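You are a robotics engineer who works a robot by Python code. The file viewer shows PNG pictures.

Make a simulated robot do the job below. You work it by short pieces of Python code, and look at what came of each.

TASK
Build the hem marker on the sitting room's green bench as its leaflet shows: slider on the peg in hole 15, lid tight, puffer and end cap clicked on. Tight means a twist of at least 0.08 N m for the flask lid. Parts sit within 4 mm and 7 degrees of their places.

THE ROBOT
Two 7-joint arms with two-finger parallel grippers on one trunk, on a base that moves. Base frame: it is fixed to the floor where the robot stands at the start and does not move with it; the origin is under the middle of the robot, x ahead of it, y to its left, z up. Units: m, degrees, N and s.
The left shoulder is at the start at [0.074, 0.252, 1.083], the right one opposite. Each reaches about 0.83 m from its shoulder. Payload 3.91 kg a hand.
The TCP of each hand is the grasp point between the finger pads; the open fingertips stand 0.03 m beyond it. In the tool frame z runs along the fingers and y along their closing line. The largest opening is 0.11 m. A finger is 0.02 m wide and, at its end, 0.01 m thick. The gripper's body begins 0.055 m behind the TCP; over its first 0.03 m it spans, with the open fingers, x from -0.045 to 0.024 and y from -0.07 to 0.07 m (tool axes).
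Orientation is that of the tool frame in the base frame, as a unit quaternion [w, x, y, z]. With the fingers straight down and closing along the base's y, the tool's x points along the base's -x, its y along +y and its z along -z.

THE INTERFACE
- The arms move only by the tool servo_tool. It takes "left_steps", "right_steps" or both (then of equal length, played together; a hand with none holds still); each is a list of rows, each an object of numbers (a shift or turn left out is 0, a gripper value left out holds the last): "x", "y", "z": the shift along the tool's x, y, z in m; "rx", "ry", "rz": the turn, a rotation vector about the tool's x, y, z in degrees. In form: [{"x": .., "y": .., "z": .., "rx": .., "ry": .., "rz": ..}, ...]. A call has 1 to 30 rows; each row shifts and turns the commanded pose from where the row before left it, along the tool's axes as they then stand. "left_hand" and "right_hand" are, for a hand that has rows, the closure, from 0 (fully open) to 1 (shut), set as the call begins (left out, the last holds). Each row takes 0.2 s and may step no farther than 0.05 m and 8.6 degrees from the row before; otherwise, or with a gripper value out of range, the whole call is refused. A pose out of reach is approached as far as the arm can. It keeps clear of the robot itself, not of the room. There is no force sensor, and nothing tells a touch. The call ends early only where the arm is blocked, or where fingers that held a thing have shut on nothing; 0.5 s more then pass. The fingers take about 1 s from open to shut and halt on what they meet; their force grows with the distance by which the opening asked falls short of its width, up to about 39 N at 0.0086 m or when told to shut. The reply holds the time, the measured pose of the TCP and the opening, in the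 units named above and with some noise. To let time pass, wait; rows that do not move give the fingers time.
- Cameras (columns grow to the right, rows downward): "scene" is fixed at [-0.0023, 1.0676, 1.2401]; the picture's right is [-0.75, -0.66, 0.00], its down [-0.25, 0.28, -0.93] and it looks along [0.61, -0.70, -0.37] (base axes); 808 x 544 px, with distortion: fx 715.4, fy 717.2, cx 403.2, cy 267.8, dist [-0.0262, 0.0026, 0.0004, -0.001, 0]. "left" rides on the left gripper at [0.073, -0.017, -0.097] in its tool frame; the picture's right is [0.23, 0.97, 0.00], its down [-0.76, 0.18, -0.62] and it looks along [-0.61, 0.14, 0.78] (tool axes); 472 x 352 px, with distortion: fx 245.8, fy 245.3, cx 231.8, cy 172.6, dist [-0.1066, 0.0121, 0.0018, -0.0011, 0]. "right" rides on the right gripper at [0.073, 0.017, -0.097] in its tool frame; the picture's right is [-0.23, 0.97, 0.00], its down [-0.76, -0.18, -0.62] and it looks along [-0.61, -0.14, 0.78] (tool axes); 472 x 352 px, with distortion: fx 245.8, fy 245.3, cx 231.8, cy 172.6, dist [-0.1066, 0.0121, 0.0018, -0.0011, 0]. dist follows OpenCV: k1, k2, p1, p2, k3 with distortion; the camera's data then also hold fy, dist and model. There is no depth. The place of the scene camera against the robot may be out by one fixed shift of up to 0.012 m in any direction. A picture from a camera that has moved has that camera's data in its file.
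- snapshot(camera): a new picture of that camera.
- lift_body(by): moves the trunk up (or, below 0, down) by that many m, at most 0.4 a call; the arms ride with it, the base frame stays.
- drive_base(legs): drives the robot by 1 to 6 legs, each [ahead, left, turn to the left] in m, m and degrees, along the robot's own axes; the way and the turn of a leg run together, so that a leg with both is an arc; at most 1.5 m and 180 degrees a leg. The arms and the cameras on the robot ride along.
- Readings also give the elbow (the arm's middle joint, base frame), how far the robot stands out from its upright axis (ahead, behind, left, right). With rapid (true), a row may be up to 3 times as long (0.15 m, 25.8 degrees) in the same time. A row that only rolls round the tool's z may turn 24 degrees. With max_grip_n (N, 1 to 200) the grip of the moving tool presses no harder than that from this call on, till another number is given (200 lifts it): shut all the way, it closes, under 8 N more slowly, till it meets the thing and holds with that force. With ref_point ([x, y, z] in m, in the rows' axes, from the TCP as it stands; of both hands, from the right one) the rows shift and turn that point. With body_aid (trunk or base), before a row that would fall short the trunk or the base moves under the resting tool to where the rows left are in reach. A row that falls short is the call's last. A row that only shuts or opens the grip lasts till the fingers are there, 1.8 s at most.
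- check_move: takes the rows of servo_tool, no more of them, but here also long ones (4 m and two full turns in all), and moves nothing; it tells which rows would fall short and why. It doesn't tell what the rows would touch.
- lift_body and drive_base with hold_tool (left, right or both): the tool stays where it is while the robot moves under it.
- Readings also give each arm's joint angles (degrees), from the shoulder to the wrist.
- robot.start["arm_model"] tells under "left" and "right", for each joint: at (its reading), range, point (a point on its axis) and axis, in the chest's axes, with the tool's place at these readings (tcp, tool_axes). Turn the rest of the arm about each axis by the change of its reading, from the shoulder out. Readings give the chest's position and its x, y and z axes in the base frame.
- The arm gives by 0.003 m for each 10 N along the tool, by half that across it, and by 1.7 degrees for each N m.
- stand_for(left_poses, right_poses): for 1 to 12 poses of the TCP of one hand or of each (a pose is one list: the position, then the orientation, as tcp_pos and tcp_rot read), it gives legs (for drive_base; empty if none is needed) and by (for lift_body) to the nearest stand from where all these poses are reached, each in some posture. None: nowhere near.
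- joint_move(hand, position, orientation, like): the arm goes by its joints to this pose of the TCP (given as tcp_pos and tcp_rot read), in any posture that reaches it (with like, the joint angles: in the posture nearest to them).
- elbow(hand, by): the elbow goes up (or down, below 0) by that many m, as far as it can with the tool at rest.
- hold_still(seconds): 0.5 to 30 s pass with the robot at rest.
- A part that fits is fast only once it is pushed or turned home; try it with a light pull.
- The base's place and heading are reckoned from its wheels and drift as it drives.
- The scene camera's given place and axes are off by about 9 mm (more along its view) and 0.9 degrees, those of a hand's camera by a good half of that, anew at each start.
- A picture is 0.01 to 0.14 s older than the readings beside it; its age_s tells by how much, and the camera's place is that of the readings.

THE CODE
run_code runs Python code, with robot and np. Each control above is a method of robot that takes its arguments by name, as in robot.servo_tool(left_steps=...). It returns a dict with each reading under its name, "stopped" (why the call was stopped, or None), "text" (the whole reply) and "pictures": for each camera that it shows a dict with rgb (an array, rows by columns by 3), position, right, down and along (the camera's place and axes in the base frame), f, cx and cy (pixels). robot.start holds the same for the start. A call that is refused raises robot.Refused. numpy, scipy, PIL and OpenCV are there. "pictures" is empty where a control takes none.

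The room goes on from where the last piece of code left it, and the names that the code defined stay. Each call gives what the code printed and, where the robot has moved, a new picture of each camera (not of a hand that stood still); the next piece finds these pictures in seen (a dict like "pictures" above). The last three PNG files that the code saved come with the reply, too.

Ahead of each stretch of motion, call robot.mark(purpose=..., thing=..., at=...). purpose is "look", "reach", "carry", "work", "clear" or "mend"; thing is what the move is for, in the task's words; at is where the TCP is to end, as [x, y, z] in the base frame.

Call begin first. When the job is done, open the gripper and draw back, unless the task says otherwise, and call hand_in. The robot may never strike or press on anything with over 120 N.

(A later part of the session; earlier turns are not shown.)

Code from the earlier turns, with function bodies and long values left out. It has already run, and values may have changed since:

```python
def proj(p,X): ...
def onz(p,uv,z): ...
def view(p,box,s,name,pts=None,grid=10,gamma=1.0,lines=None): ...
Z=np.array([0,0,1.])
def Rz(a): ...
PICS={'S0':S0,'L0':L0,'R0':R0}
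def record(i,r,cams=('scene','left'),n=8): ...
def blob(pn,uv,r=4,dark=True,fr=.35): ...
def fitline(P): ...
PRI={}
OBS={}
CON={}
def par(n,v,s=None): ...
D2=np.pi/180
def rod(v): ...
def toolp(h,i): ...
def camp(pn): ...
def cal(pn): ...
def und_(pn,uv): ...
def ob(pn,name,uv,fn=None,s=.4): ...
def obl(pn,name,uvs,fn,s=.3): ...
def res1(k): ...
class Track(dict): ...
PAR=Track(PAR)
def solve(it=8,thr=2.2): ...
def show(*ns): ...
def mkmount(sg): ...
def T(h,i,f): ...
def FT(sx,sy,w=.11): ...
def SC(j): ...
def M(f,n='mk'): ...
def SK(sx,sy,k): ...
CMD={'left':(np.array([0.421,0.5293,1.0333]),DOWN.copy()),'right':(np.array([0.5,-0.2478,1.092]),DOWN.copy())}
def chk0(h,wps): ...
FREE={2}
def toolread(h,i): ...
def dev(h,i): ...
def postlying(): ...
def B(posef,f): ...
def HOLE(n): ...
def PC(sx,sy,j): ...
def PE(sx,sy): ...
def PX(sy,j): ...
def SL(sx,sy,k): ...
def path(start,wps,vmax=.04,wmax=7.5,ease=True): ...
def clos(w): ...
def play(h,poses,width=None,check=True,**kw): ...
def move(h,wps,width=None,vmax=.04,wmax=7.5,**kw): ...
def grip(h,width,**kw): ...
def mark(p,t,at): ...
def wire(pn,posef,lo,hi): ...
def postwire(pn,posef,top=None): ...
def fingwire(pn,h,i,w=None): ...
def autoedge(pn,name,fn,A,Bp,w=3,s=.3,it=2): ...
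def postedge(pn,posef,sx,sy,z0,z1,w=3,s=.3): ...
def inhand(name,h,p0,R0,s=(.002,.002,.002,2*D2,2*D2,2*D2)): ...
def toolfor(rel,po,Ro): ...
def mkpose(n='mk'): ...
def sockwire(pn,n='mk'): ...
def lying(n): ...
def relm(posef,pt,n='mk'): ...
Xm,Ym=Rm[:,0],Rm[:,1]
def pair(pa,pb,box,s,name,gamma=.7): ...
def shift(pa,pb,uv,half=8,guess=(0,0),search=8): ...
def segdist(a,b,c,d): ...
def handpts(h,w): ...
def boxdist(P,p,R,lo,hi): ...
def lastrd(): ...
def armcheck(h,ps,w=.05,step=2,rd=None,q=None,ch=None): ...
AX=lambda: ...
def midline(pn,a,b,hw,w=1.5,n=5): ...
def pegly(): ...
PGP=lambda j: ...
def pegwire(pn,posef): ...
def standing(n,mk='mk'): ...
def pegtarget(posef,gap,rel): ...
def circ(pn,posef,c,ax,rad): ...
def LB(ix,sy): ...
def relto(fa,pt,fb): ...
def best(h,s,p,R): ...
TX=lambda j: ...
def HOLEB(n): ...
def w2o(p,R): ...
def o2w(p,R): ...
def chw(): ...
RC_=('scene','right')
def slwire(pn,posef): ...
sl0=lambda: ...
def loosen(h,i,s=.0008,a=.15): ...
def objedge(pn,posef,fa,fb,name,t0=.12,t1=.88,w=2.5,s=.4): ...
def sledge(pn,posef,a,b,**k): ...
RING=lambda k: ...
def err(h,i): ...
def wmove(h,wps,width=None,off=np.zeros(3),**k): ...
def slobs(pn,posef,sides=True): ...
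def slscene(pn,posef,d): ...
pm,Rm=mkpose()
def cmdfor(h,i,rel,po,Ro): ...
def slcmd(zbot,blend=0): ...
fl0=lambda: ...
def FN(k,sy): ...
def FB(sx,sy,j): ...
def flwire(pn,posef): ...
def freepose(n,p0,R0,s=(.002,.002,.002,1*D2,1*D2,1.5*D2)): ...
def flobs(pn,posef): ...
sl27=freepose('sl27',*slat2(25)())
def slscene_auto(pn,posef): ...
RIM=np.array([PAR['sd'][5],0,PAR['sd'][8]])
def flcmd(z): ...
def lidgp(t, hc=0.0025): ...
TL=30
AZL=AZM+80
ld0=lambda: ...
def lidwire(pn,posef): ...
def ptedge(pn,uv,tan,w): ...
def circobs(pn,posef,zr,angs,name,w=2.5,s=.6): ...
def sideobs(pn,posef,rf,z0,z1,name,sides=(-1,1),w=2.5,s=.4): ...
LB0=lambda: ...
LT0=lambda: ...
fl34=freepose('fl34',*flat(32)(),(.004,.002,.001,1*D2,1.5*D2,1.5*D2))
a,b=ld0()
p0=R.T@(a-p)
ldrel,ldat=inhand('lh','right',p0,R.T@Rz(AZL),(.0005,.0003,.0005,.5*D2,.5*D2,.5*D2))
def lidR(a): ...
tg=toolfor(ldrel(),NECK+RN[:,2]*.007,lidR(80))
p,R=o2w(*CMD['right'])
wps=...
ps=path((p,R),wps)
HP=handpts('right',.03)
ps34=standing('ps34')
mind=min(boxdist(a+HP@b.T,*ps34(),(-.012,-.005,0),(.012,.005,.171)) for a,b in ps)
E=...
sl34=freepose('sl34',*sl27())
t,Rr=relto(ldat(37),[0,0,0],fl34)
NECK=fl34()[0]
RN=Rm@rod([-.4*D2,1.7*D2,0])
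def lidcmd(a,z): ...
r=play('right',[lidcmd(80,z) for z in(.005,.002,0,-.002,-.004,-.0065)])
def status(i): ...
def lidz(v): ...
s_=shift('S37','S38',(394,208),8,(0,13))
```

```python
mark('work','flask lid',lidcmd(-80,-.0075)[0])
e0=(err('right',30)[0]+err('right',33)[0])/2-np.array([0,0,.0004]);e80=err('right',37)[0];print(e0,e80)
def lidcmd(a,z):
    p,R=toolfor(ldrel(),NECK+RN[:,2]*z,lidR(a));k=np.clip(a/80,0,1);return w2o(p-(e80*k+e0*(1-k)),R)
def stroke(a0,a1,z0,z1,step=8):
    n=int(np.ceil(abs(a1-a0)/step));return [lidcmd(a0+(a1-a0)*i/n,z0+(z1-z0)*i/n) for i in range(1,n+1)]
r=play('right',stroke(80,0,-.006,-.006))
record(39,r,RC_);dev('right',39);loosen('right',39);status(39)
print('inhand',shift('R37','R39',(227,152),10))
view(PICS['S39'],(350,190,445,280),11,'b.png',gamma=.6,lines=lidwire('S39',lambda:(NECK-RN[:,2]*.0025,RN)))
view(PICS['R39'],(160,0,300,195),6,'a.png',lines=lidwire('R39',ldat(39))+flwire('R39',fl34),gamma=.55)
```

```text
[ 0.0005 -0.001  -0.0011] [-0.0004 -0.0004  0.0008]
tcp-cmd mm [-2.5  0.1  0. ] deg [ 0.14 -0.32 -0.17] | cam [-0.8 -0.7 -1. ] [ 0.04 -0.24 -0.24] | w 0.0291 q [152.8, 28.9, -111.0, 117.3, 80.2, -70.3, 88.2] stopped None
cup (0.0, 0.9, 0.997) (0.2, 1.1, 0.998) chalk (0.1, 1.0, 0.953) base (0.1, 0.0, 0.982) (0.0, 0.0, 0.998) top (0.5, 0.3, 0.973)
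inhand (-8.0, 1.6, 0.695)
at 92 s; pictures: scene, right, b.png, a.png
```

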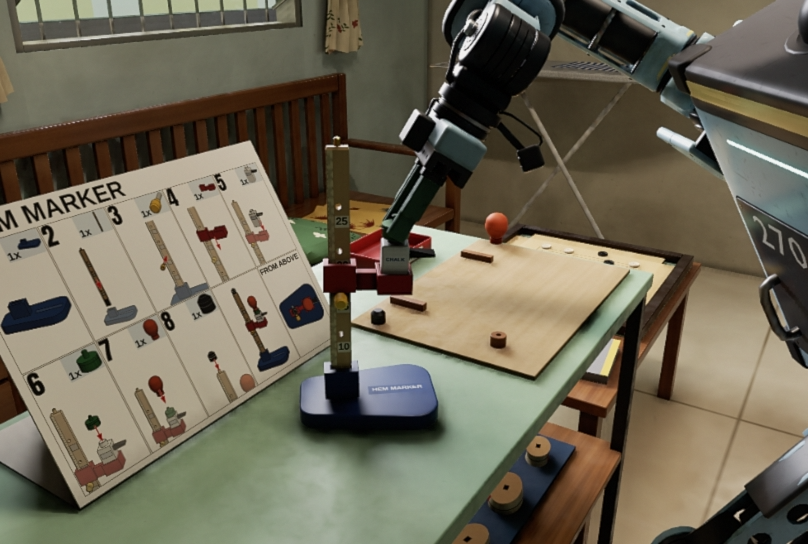

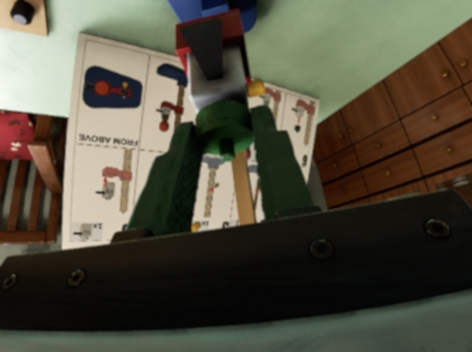

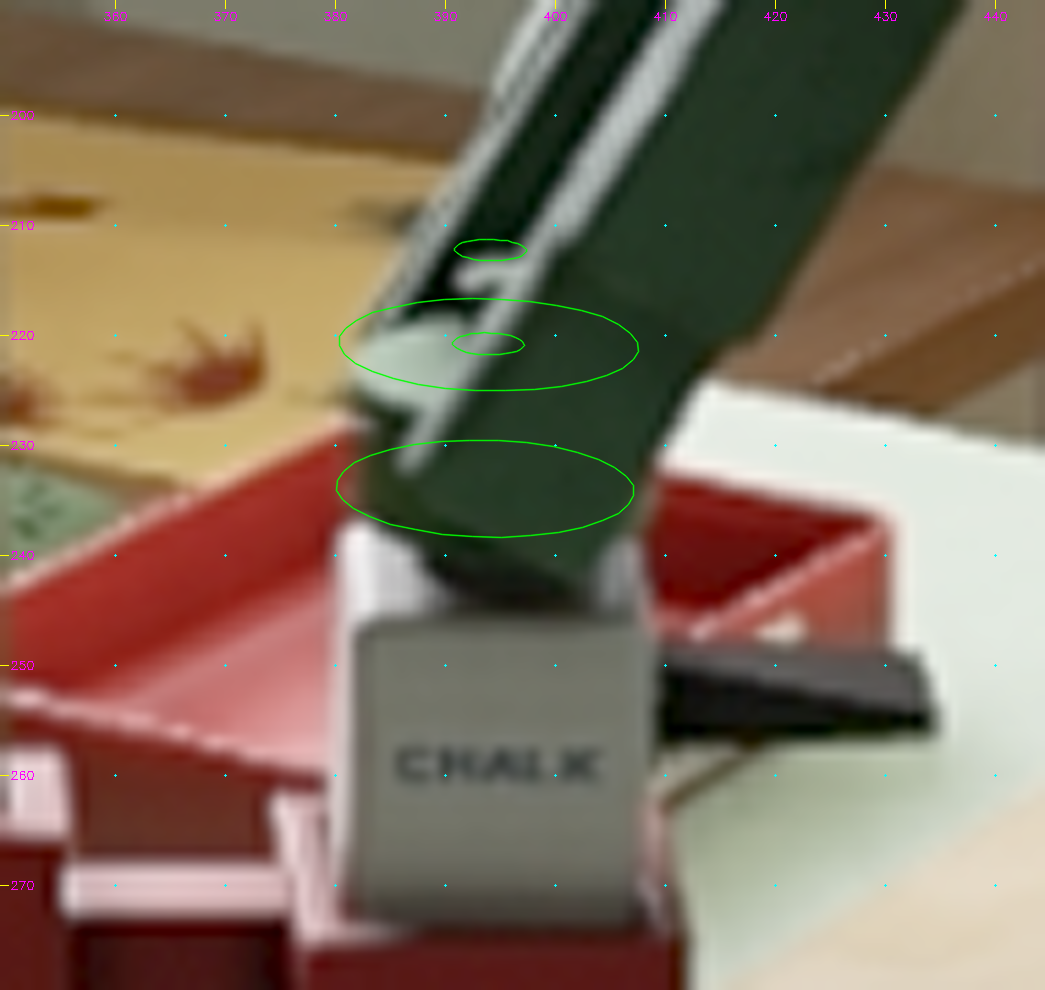

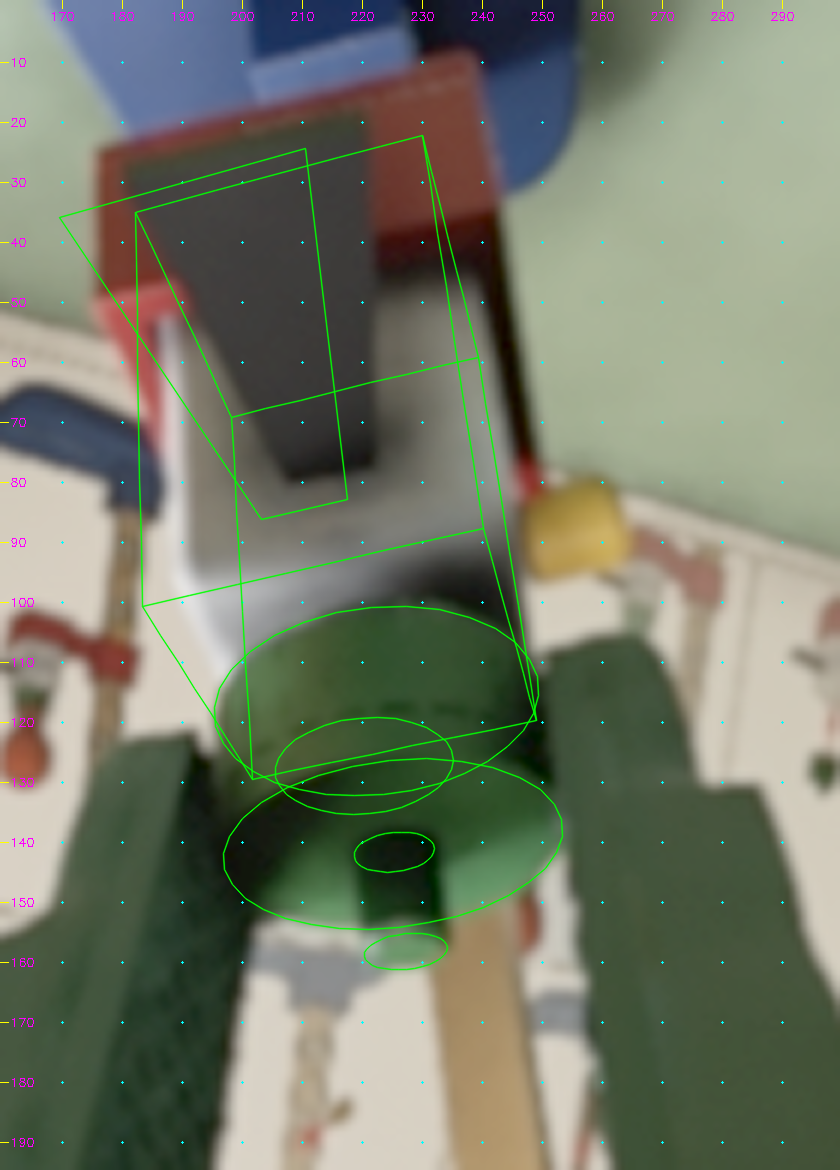

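```python
EL=np.array([-.0006,-.0003,.0004])
def lidcmd(a,z,e=None):
    p,R=toolfor(ldrel(),NECK+RN[:,2]*z,lidR(a));return w2o(p-(EL if e is None else e),R)
r=play('right',stroke(0,-80,-.005,-.0065))
record(40,r,RC_);dev('right',40);loosen('right',40);status(40)
view(PICS['S40'],(350,190,445,280),11,'b.png',gamma=.5,lines=lidwire('S40',lambda:(NECK-RN[:,2]*.0025,RN)))
view(PICS['R40'],(130,0,350,195),6,'a.png',lines=lidwire('R40',ldat(40))+flwire('R40',fl34),gamma=.55)
```

```text
tcp-cmd mm [ 0.6 -0.7  2.5] deg [ 0.24 -0.23  0.21] | cam [ 0.  -0.   0.1] [ 0.36 -0.11  0.12] | w 0.0291 q [150.0, 6.7, -114.1, 86.3, 104.0, -98.5, 148.0] stopped None
cup (-0.9, 0.7, 0.996) (-0.7, 0.9, 0.998) chalk (-1.0, 0.8, 0.977) base (0.0, 0.0, 0.991) (0.0, 0.0, 0.999) top (-1.5, 0.3, 0.97)
at 95 s; pictures: scene, right, b.png, a.png
```

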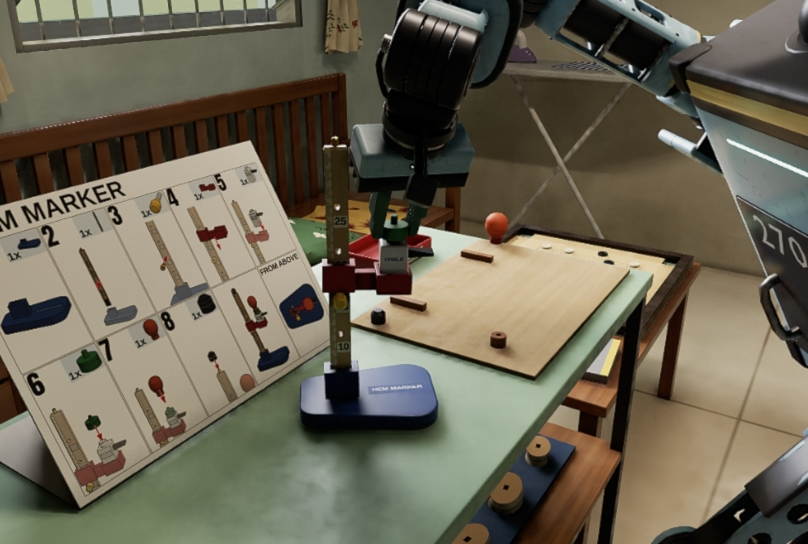

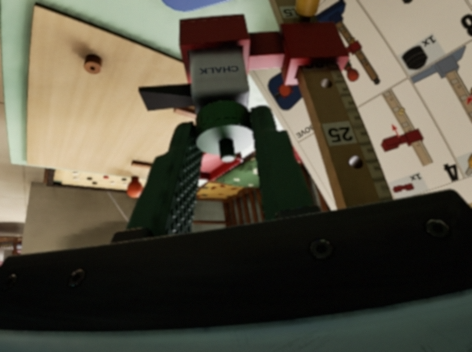

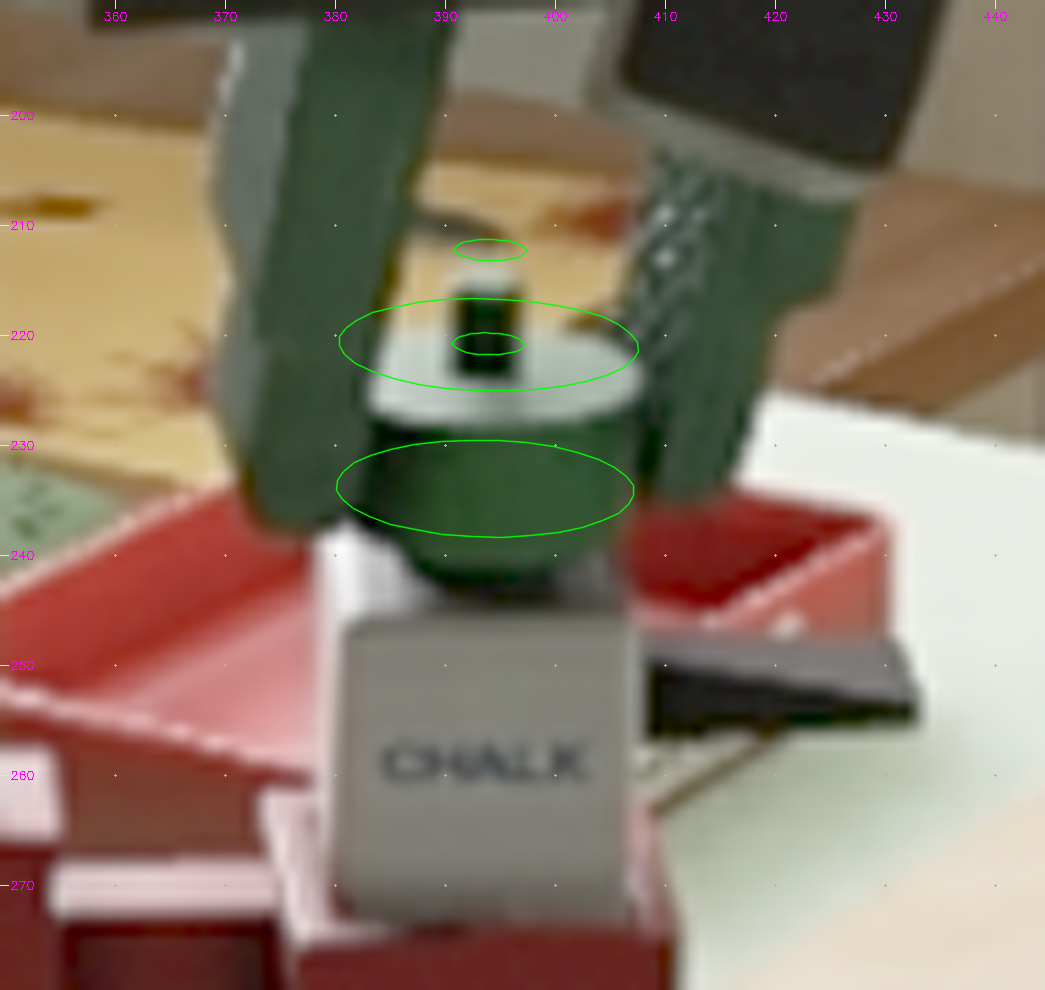

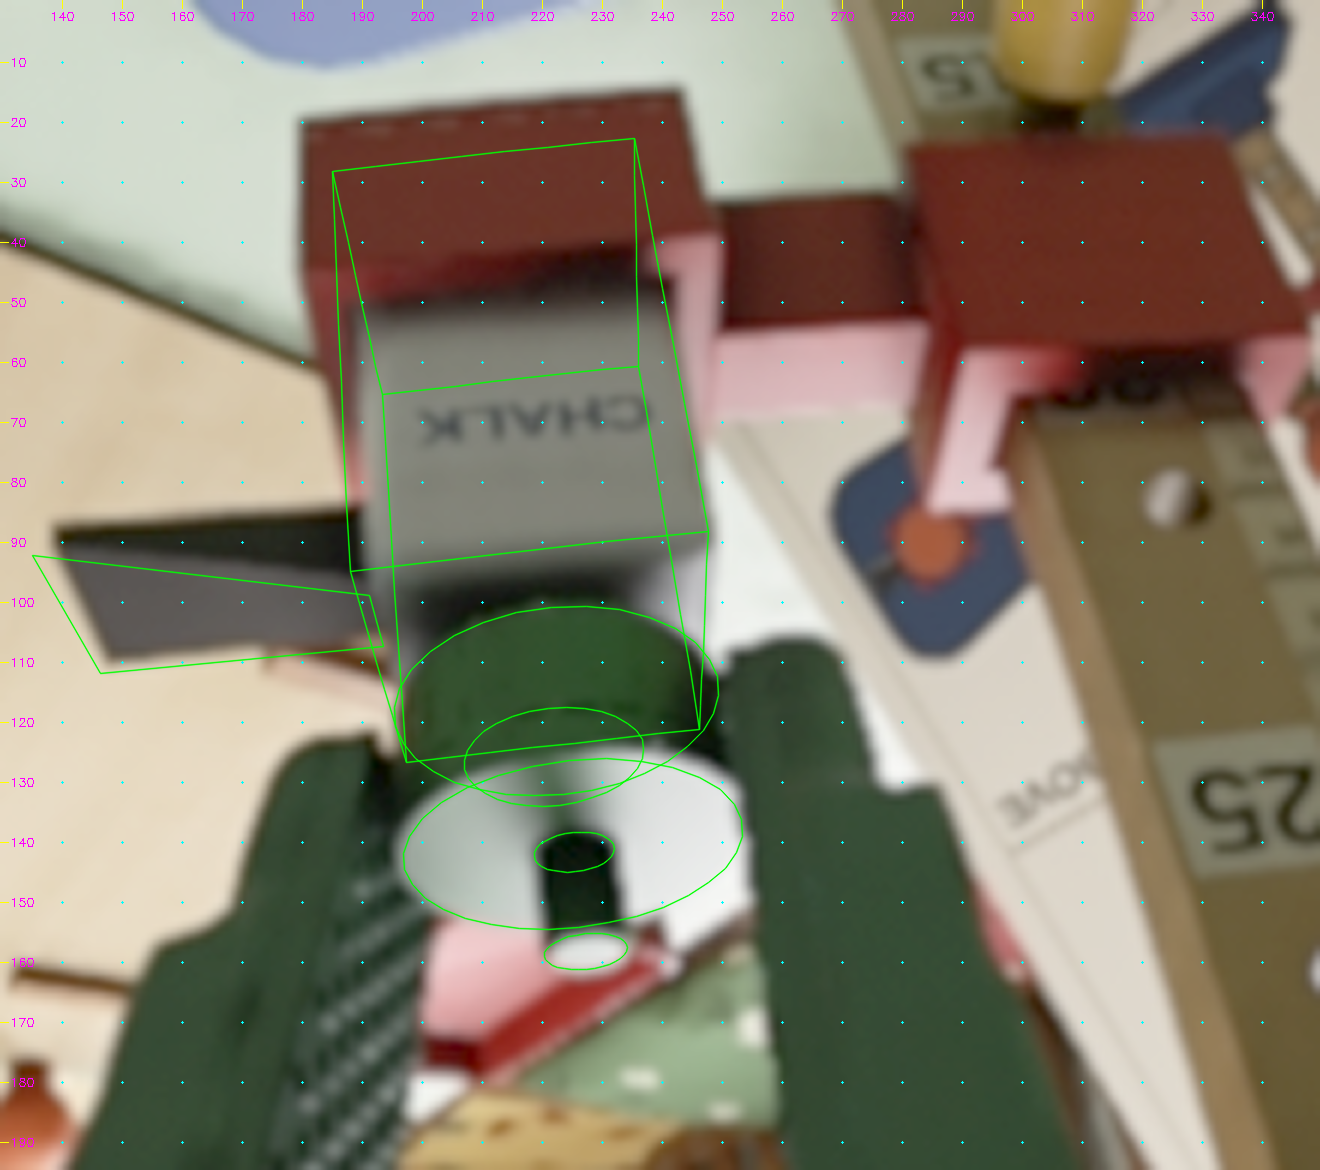

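```python
def regrip(a_from,z,i,a_to=80,force=16):
    play('right',[lidcmd(a_from,z)],check=False)
    grip('right',.043)
    r=play('right',stroke(a_from,a_to,z,z,8.45))
    record(i,r,RC_);FREE.add(i);dev('right',i);loosen('right',i);status(i)
    s_=shift('S38',f'S{i}',(394,219),6,(0,3));c_=shift('S38',f'S{i}',(395,258),7);print('lid',s_,'flask',c_,'depth',-2.5-(s_[1]-c_[1])/.9)
regrip(-80,-.0045,41)
view(PICS['S41'],(350,190,445,280),11,'b.png',gamma=.5,lines=lidwire('S41',lambda:(NECK-RN[:,2]*.0045,RN)))
view(PICS['R41'],(160,0,320,195),6,'a.png',lines=lidwire('R41',ldat(41)),gamma=.55)
```

```text
tcp-cmd mm [-0.2 -0.2  1.3] deg [ 0.13  0.16 -0.04] | cam [-0.6 -2.3 -0.1] [ 0.1   0.26 -0.02] | w 0.043 q [137.7, 42.4, -98.0, 102.7, 114.2, -61.8, -26.1] stopped None
cup (-0.1, 0.3, 0.997) (0.0, 0.3, 0.999) chalk (-0.1, 0.2, 0.975) base (0.1, 0.0, 0.981) (0.0, 0.0, 0.997) top (-0.1, 0.2, 0.983)
lid (0.5, 1.5, 0.983) flask (0.0, 0.3, 0.966) depth -3.833333333333333
at 100 s; pictures: scene, right, b.png, a.png
```

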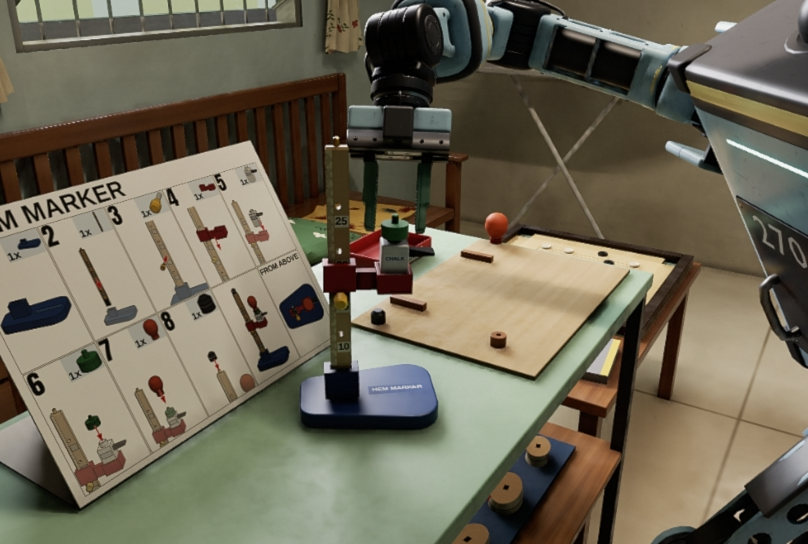

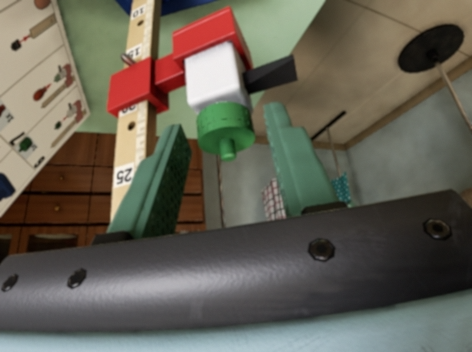

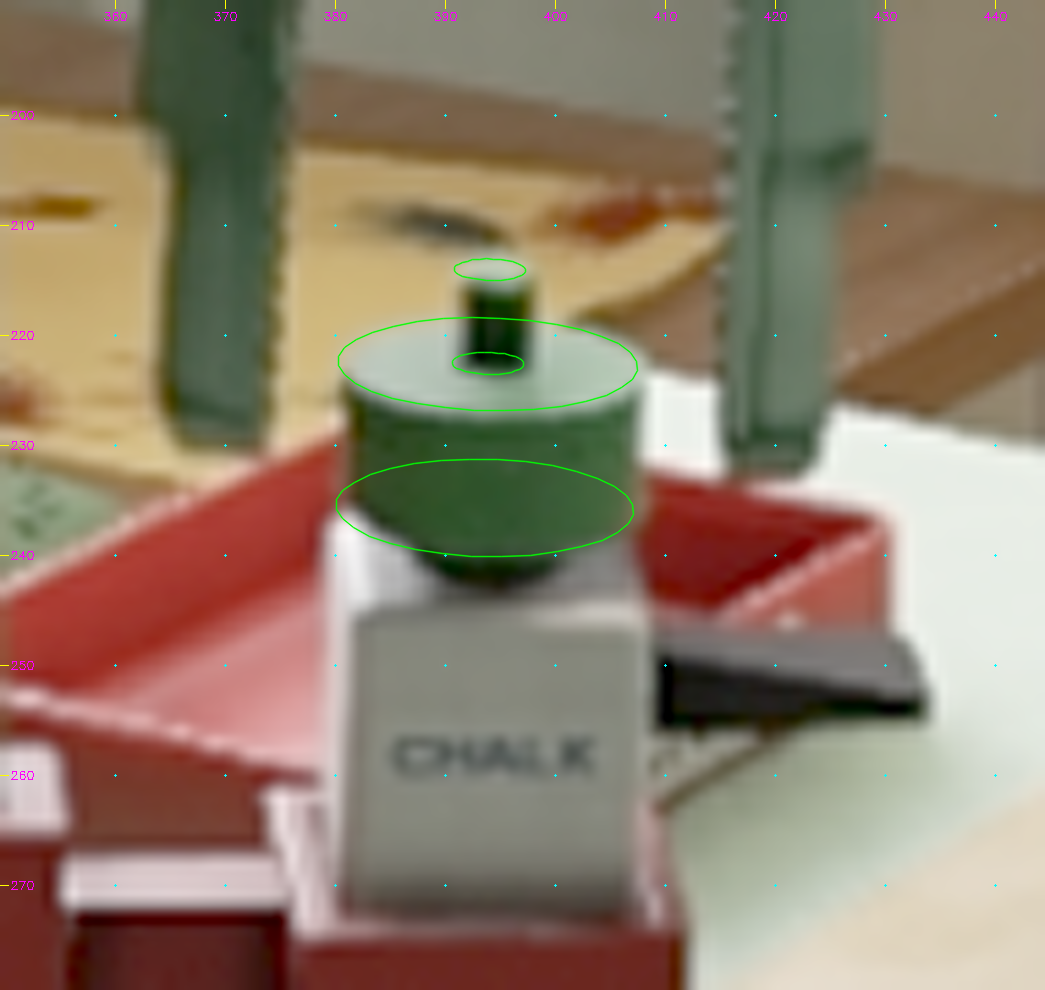

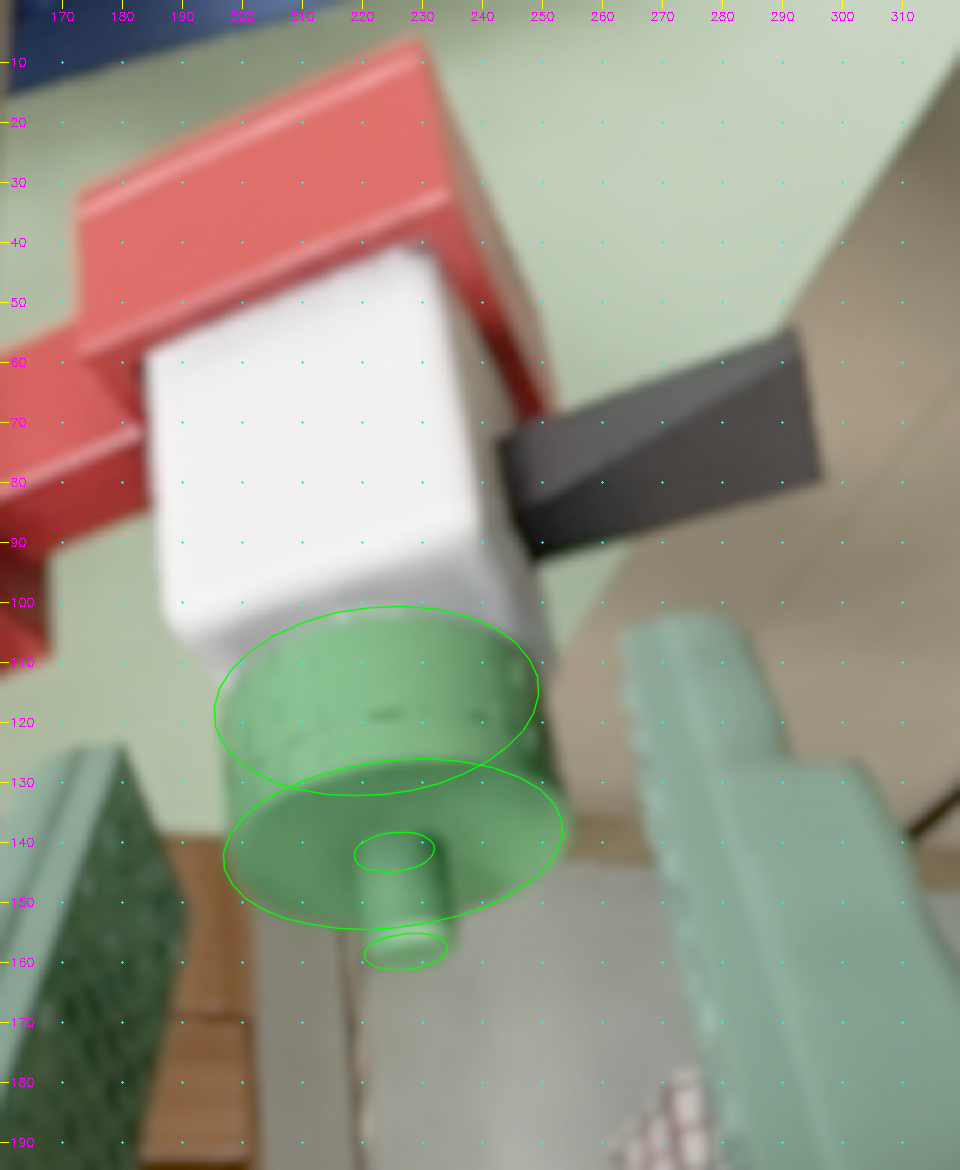

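```python
def baseturn(pn,ref='S34'):
    c=cal(ref);zt_=PAR['mk'][2]-PAR['sk'][4];P=[]
    for uv,hf in[((326,398),6),((417,386),7)]:
        s=shift(ref,pn,uv,hf,search=10);P.append((onz(c,uv,zt_),onz(c,(uv[0]+s[0],uv[1]+s[1]),zt_)))
    a=P[1][0]-P[0][0];b=P[1][1]-P[0][1];return round(np.degrees(np.arctan2(np.cross(a,b)[2],a@b)),1),round(1000*max(np.linalg.norm(x-y) for x,y in P),1)
def turn(seq,i,z0,rate=.0035/360,press=.001,a0=80):
    a=a0
    for a1 in seq:
        f=lambda x:z0-press-(80-x)*rate
        r=play('right',stroke(a,a1,f(a),f(a1)));a=a1
        record(i,r,RC_,4);print('a',a,end=' ');dev('right',i);bt=baseturn(f'S{i}');print('   base',bt,'nozzle',shift('S34',f'S{i}',(430,251),5),'chalk',shift('S34',f'S{i}',(395,258),7));i+=1
        if bt[1]>1.5 or r['stopped']: break
    return a,i
r=play('right',[CMD['right']],0.0,check=False,max_grip_n=11);print(r['right_grip_width'])
A_,I_=turn([0,-28,-54,-80],42,-.0045)
i=I_-1
view(PICS[f'S{i}'],(350,190,445,280),11,'b.png',gamma=.5,lines=lidwire(f'S{i}',lambda:(NECK-RN[:,2]*.0025,RN)))
```

```text
0.0294
a 0 tcp-cmd mm [-0.3 -0.1  3.2] deg [ 0.02  0.02 -0.28] | cam [-0.1 -0.7  1.6] [ 0.06  0.05 -0.12] | w 0.0294 q [150.6, 30.1, -108.6, 117.3, 79.4, -72.1, 87.2] stopped None
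   base (np.float64(0.0), np.float64(0.0)) nozzle (-1.1, -0.2, 0.97) chalk (-1.7, -0.1, 0.974)
a -28 tcp-cmd mm [0.  0.2 1.5] deg [-0.03  0.19  0.15] | cam [ 0.9 -1.6  1.7] [-0.    0.16  0.04] | w 0.0294 q [151.3, 20.6, -109.4, 110.1, 84.8, -84.0, 112.7] stopped None
   base (np.float64(0.0), np.float64(0.0)) nozzle (-0.5, -0.3, 0.982) chalk (-0.9, -0.1, 0.983)
a -54 tcp-cmd mm [-1.3  0.2  2.7] deg [ 0.03 -0.09 -0.2 ] | cam [-0.  -0.9  1.8] [ 0.11 -0.07 -0.24] | w 0.0294 q [150.4, 12.9, -110.4, 98.9, 93.1, -93.2, 131.8] stopped None
   base (np.float64(0.0), np.float64(0.0)) nozzle (-0.6, -0.5, 0.984) chalk (-1.0, -0.1, 0.975)
a -80 tcp-cmd mm [-0.3 -1.7  3.1] deg [-0.08 -0.16  0.09] | cam [ 0.3 -0.6  1.4] [-0.01 -0.08  0.17] | w 0.0294 q [148.3, 7.5, -111.8, 86.2, 102.2, -100.6, 148.2] stopped None
   base (np.float64(0.0), np.float64(0.0)) nozzle (-0.4, -0.6, 0.989) chalk (-0.7, -0.4, 0.959)
at 107 s; pictures: scene, right, b.png
```

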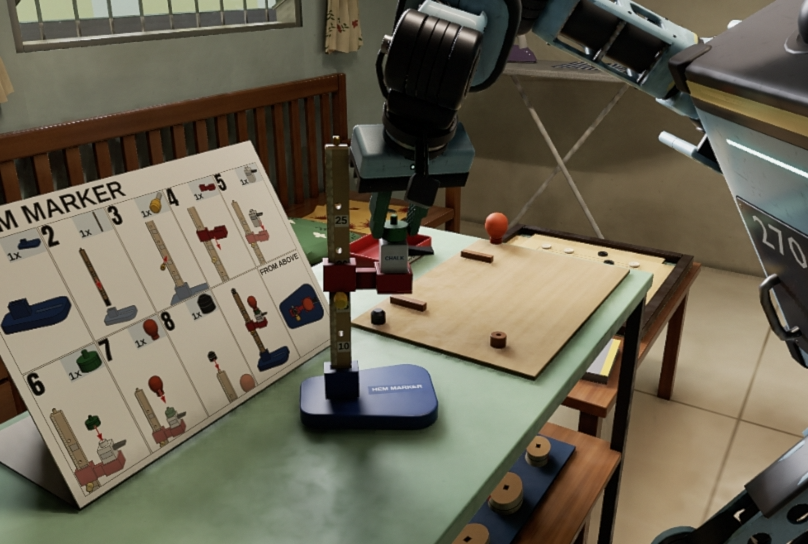

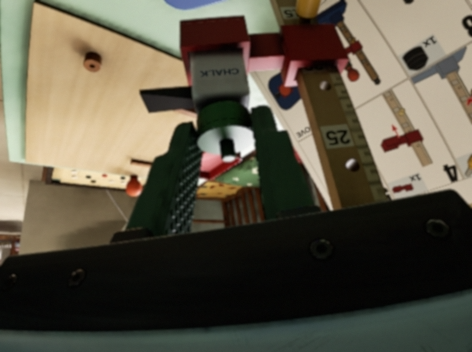

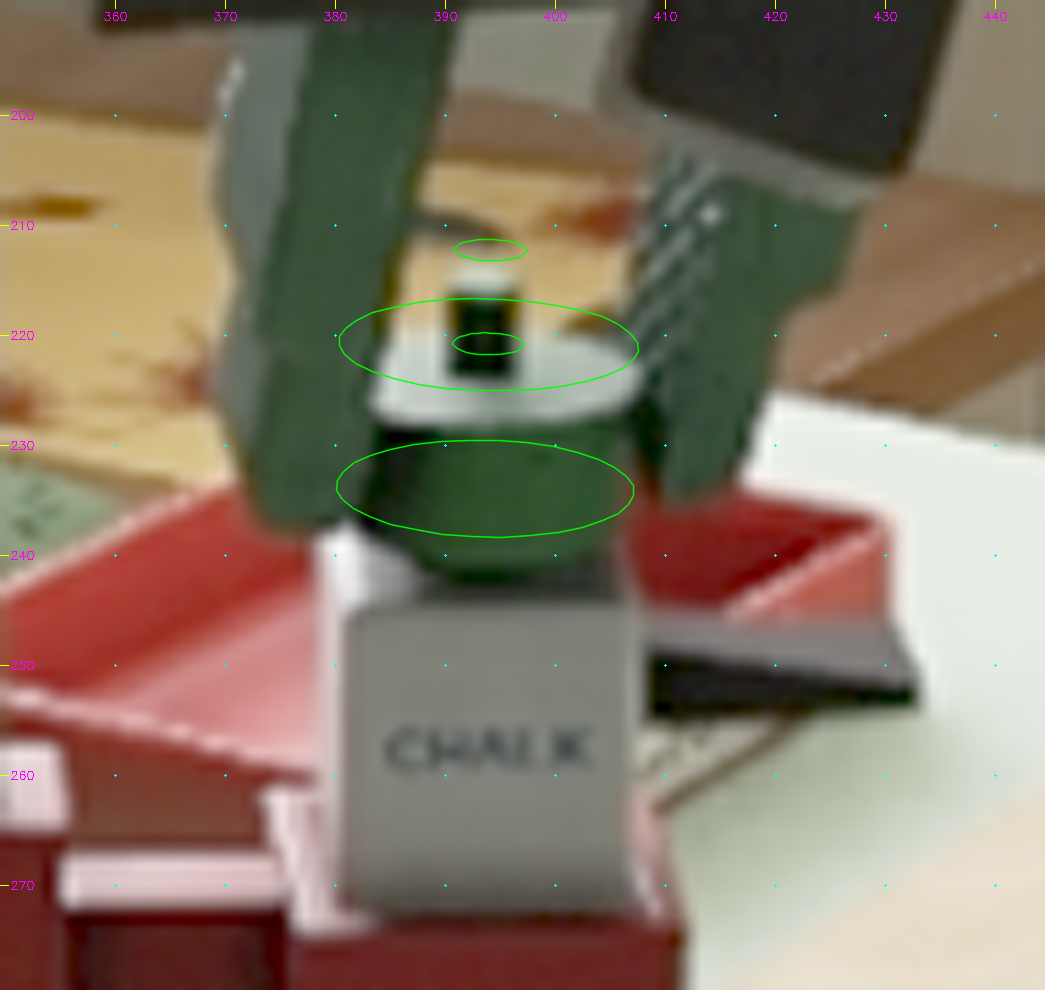

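```python
regrip(-80,-.006,46)
r=play('right',[CMD['right']],0.0,check=False,max_grip_n=11);print(r['right_grip_width'])
A_,I_=turn([40,8],47,-.006,press=.0006)
i=I_-1
view(PICS[f'S{i}'],(350,190,445,280),11,'b.png',gamma=.5,lines=lidwire(f'S{i}',lambda:(NECK-RN[:,2]*.0025,RN)))
view(PICS['S46'],(350,190,445,280),11,'a.png',gamma=.5,lines=lidwire(f'S{i}',lambda:(NECK-RN[:,2]*.0025,RN)))
```

```text
tcp-cmd mm [1.5 0.4 3.8] deg [ 0.09 -0.23  0.04] | cam [1.  0.2 2.9] [ 0.11 -0.21 -0.12] | w 0.0435 q [137.3, 42.4, -97.5, 102.8, 113.4, -62.2, -25.8] stopped None
cup (-0.2, -0.2, 0.994) (-0.2, -0.4, 0.998) chalk (-0.1, -0.7, 0.968) base (0.1, 0.0, 0.981) (0.0, 0.0, 0.997) top (-0.3, -0.5, 0.965)
lid (0.2, 1.9, 0.979) flask (0.0, -0.5, 0.964) depth -5.166666666666666
0.0291
a 40 tcp-cmd mm [ 0.4 -0.7  2.9] deg [ 0.33  0.11 -0.23] | cam [ 1.2 -1.6  1.3] [ 0.17  0.15 -0.15] | w 0.0291 q [146.7, 41.4, -106.1, 116.3, 89.2, -56.5, 35.3] stopped None
   base (np.float64(-0.1), np.float64(0.2)) nozzle (0.0, 0.2, 0.982) chalk (-0.6, -0.4, 0.952)
a 8 tcp-cmd mm [0.9 0.8 3.1] deg [ 0.15 -0.22 -0.02] | cam [ 0.6 -0.8  1.6] [ 0.04 -0.16 -0.02] | w 0.0291 q [150.5, 32.6, -108.7, 118.1, 79.4, -68.3, 78.3] stopped None
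   base (np.float64(0.0), np.float64(0.0)) nozzle (0.0, 0.4, 0.977) chalk (-0.7, 0.1, 0.974)
at 117 s; pictures: scene, right, b.png, a.png
```

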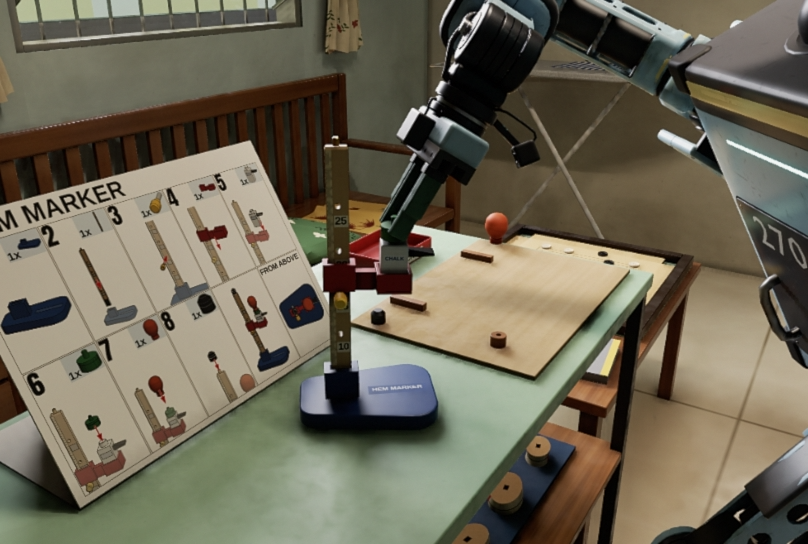

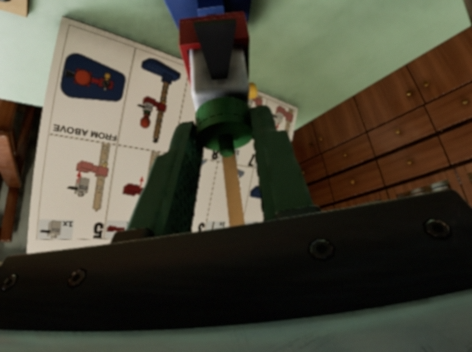

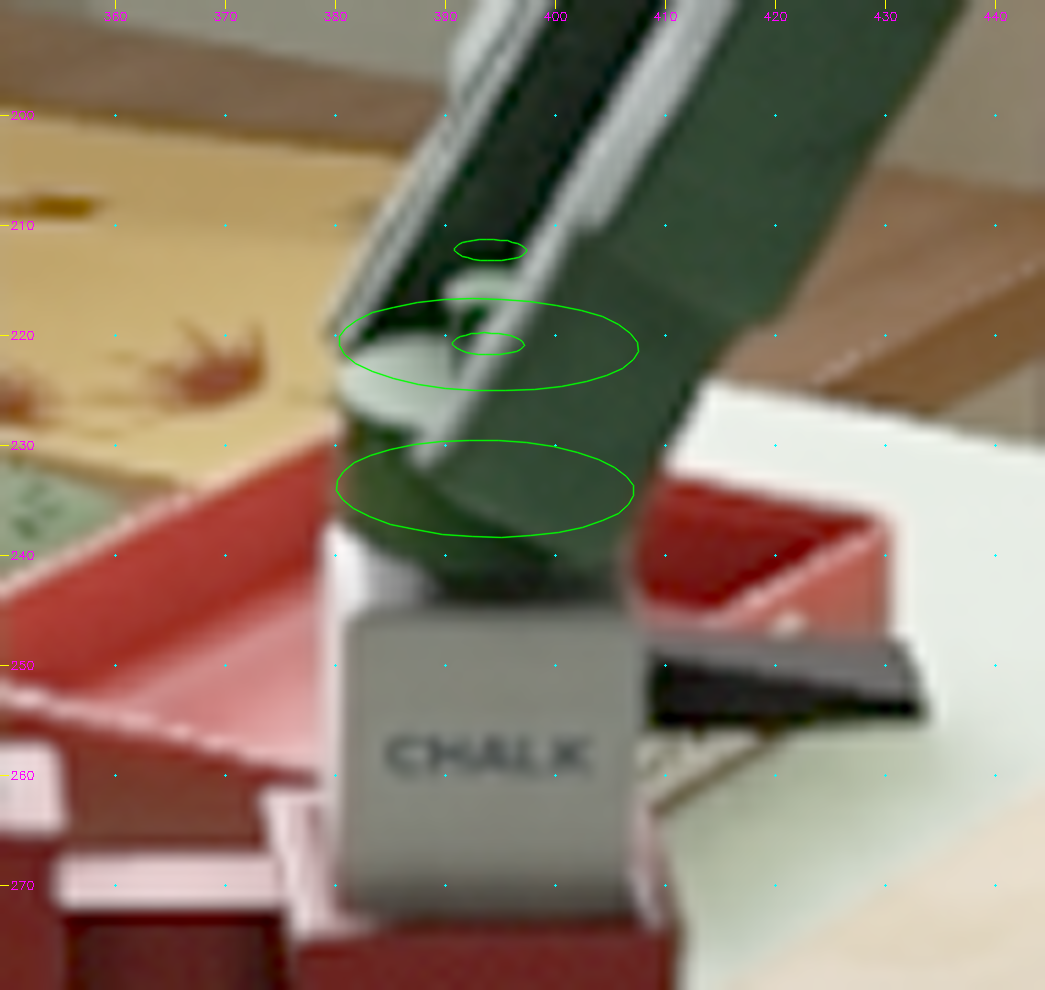

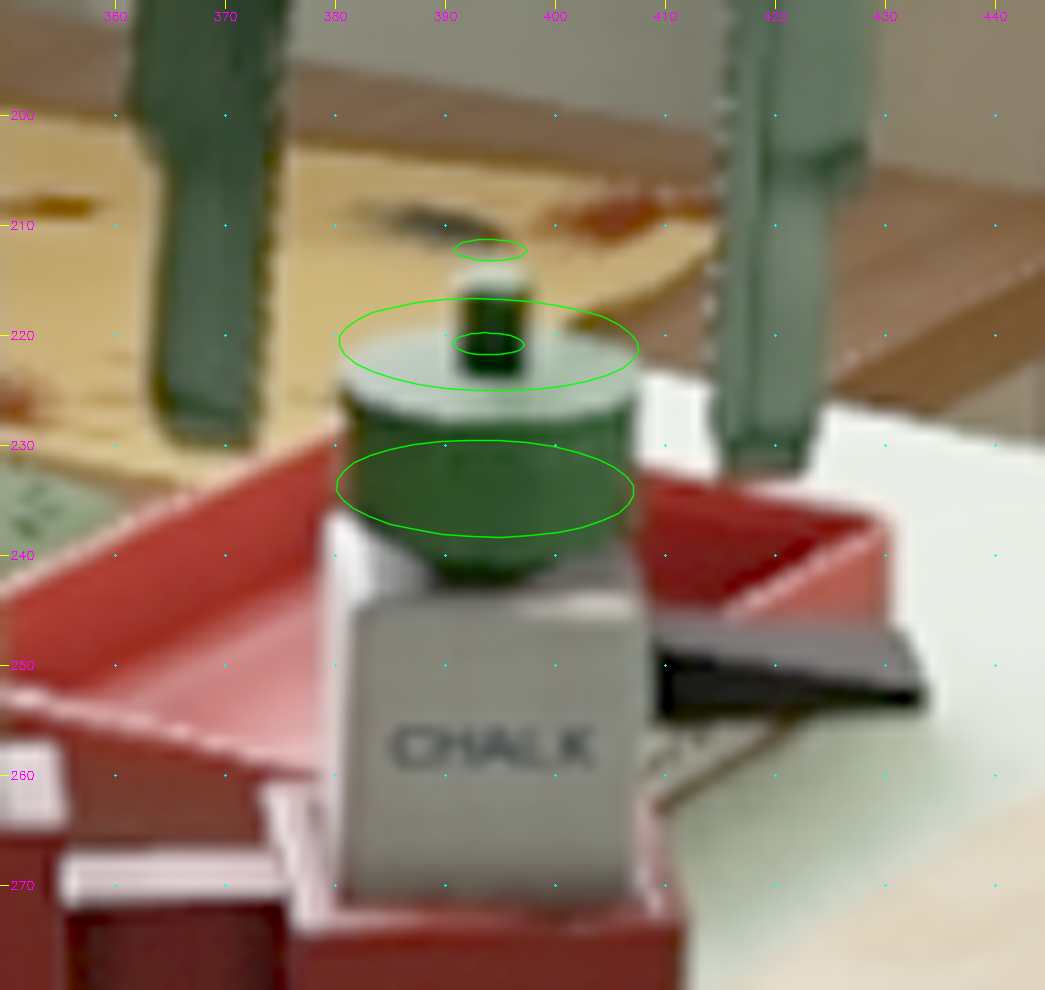

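```python
A_,I_=turn([-24,-52,-80],49,-.006,press=.0012,a0=8)
i=I_-1
view(PICS[f'S{i}'],(350,190,445,280),11,'b.png',gamma=.5,lines=lidwire(f'S{i}',lambda:(NECK-RN[:,2]*.0025,RN)))
pair('R45',f'R{i}',(130,0,350,195),3.5,'a.png',.5)
```

```text
a -24 tcp-cmd mm [ 0.5 -0.   4. ] deg [ 0.2  -0.03 -0.29] | cam [-1.2 -1.1  3. ] [ 0.14  0.01 -0.27] | w 0.0286 q [152.3, 21.4, -110.5, 111.3, 84.3, -81.3, 110.1] stopped None
   base (np.float64(0.0), np.float64(0.0)) nozzle (0.4, 1.0, 0.959) chalk (-0.2, 0.6, 0.96)
a -52 tcp-cmd mm [ 0.7 -1.5  4.7] deg [ 0.07 -0.04 -0.06] | cam [ 0.7 -1.9  2.3] [ 0.06  0.03 -0.07] | w 0.0286 q [151.4, 13.3, -111.4, 100.0, 93.2, -91.5, 130.4] stopped None
   base (np.float64(-0.1), np.float64(0.2)) nozzle (-0.2, 0.5, 0.981) chalk (-0.8, 0.2, 0.965)
a -80 tcp-cmd mm [-0.1 -0.3  4.2] deg [ 0.01 -0.07 -0.13] | cam [ 1.1 -1.5  2.1] [ 0.08 -0.05 -0.18] | w 0.0286 q [149.0, 7.2, -112.8, 86.2, 103.1, -99.8, 148.2] stopped None
   base (np.float64(-0.1), np.float64(0.2)) nozzle (-0.2, 0.8, 0.982) chalk (-0.9, 0.2, 0.955)
at 121 s; pictures: scene, right, b.png, a.png
```

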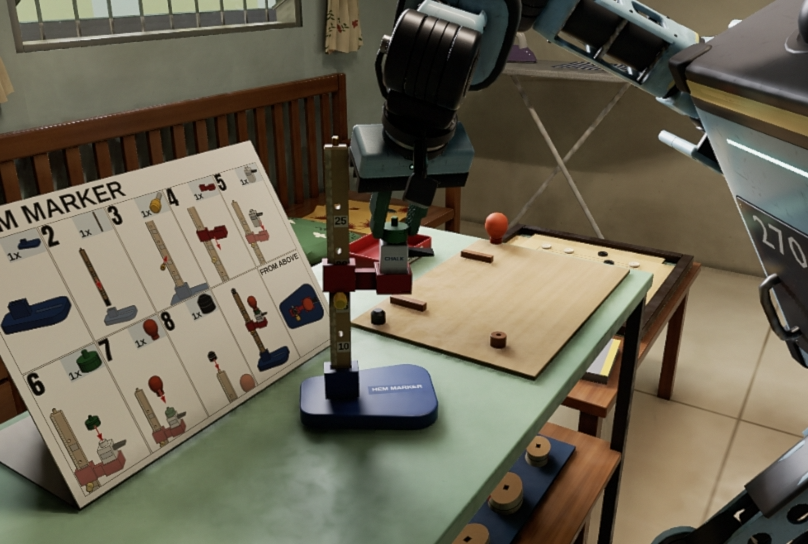

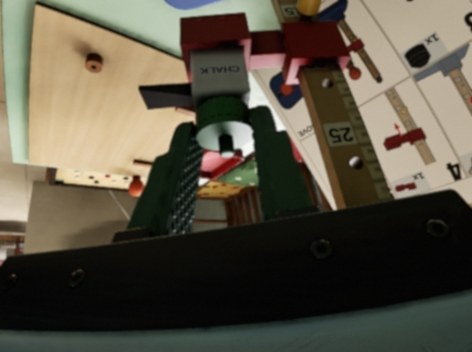

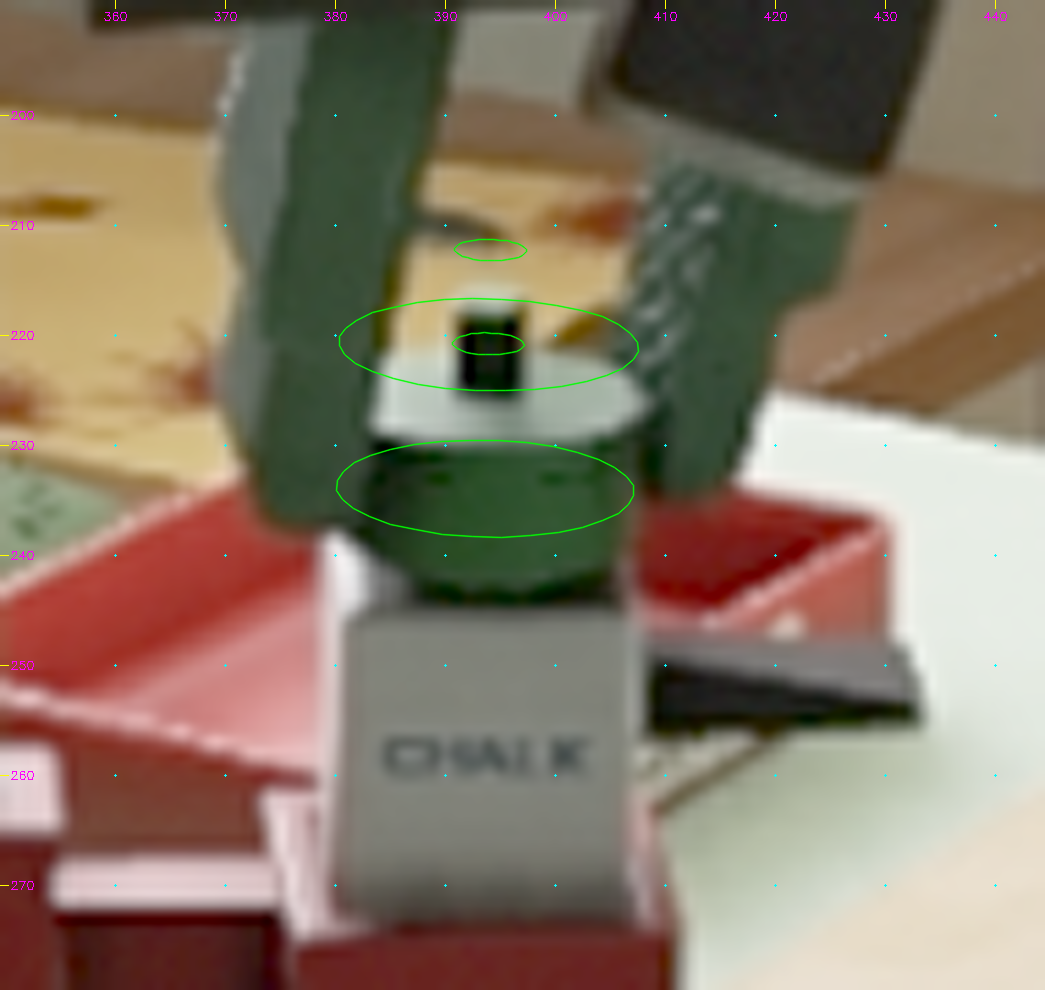

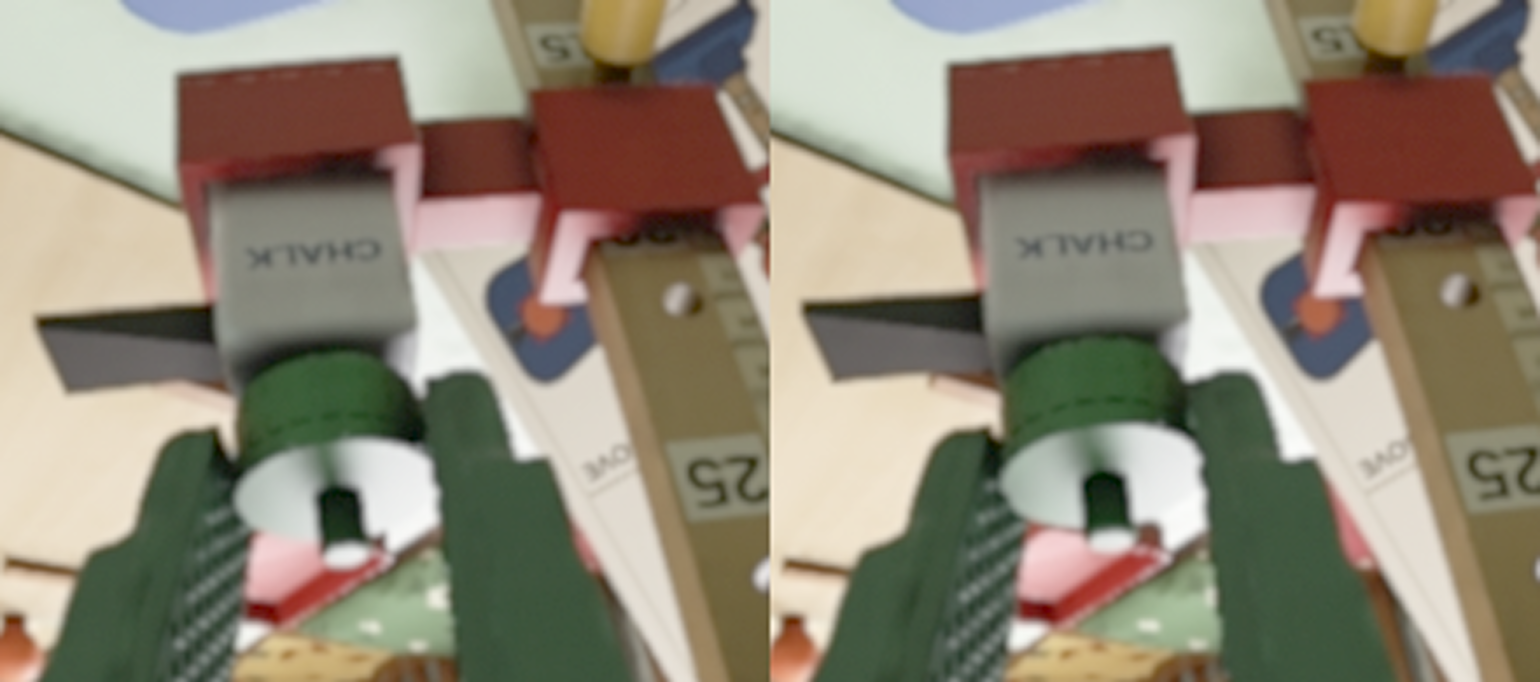

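```python
import inspect
dev('right',51);dev('right',50);dev('right',49)
print(EL)
view(PICS['R51'],(0,0,472,352),2,'a.png')
view(PICS['S51'],(290,110,500,420),4,'b.png')
```

```text
tcp-cmd mm [-0.1 -0.3  4.2] deg [ 0.01 -0.07 -0.13] | cam [ 1.1 -1.5  2.1] [ 0.08 -0.05 -0.18] | w 0.0286 q [149.0, 7.2, -112.8, 86.2, 103.1, -99.8, 148.2] stopped None
tcp-cmd mm [ 0.7 -1.5  4.7] deg [ 0.07 -0.04 -0.06] | cam [ 0.7 -1.9  2.3] [ 0.06  0.03 -0.07] | w 0.0286 q [151.4, 13.3, -111.4, 100.0, 93.2, -91.5, 130.4] stopped None
tcp-cmd mm [ 0.5 -0.   4. ] deg [ 0.2  -0.03 -0.29] | cam [-1.2 -1.1  3. ] [ 0.14  0.01 -0.27] | w 0.0286 q [152.3, 21.4, -110.5, 111.3, 84.3, -81.3, 110.1] stopped None
[-0.0006 -0.0003  0.0004]
at 121 s; pictures: a.png, b.png
```

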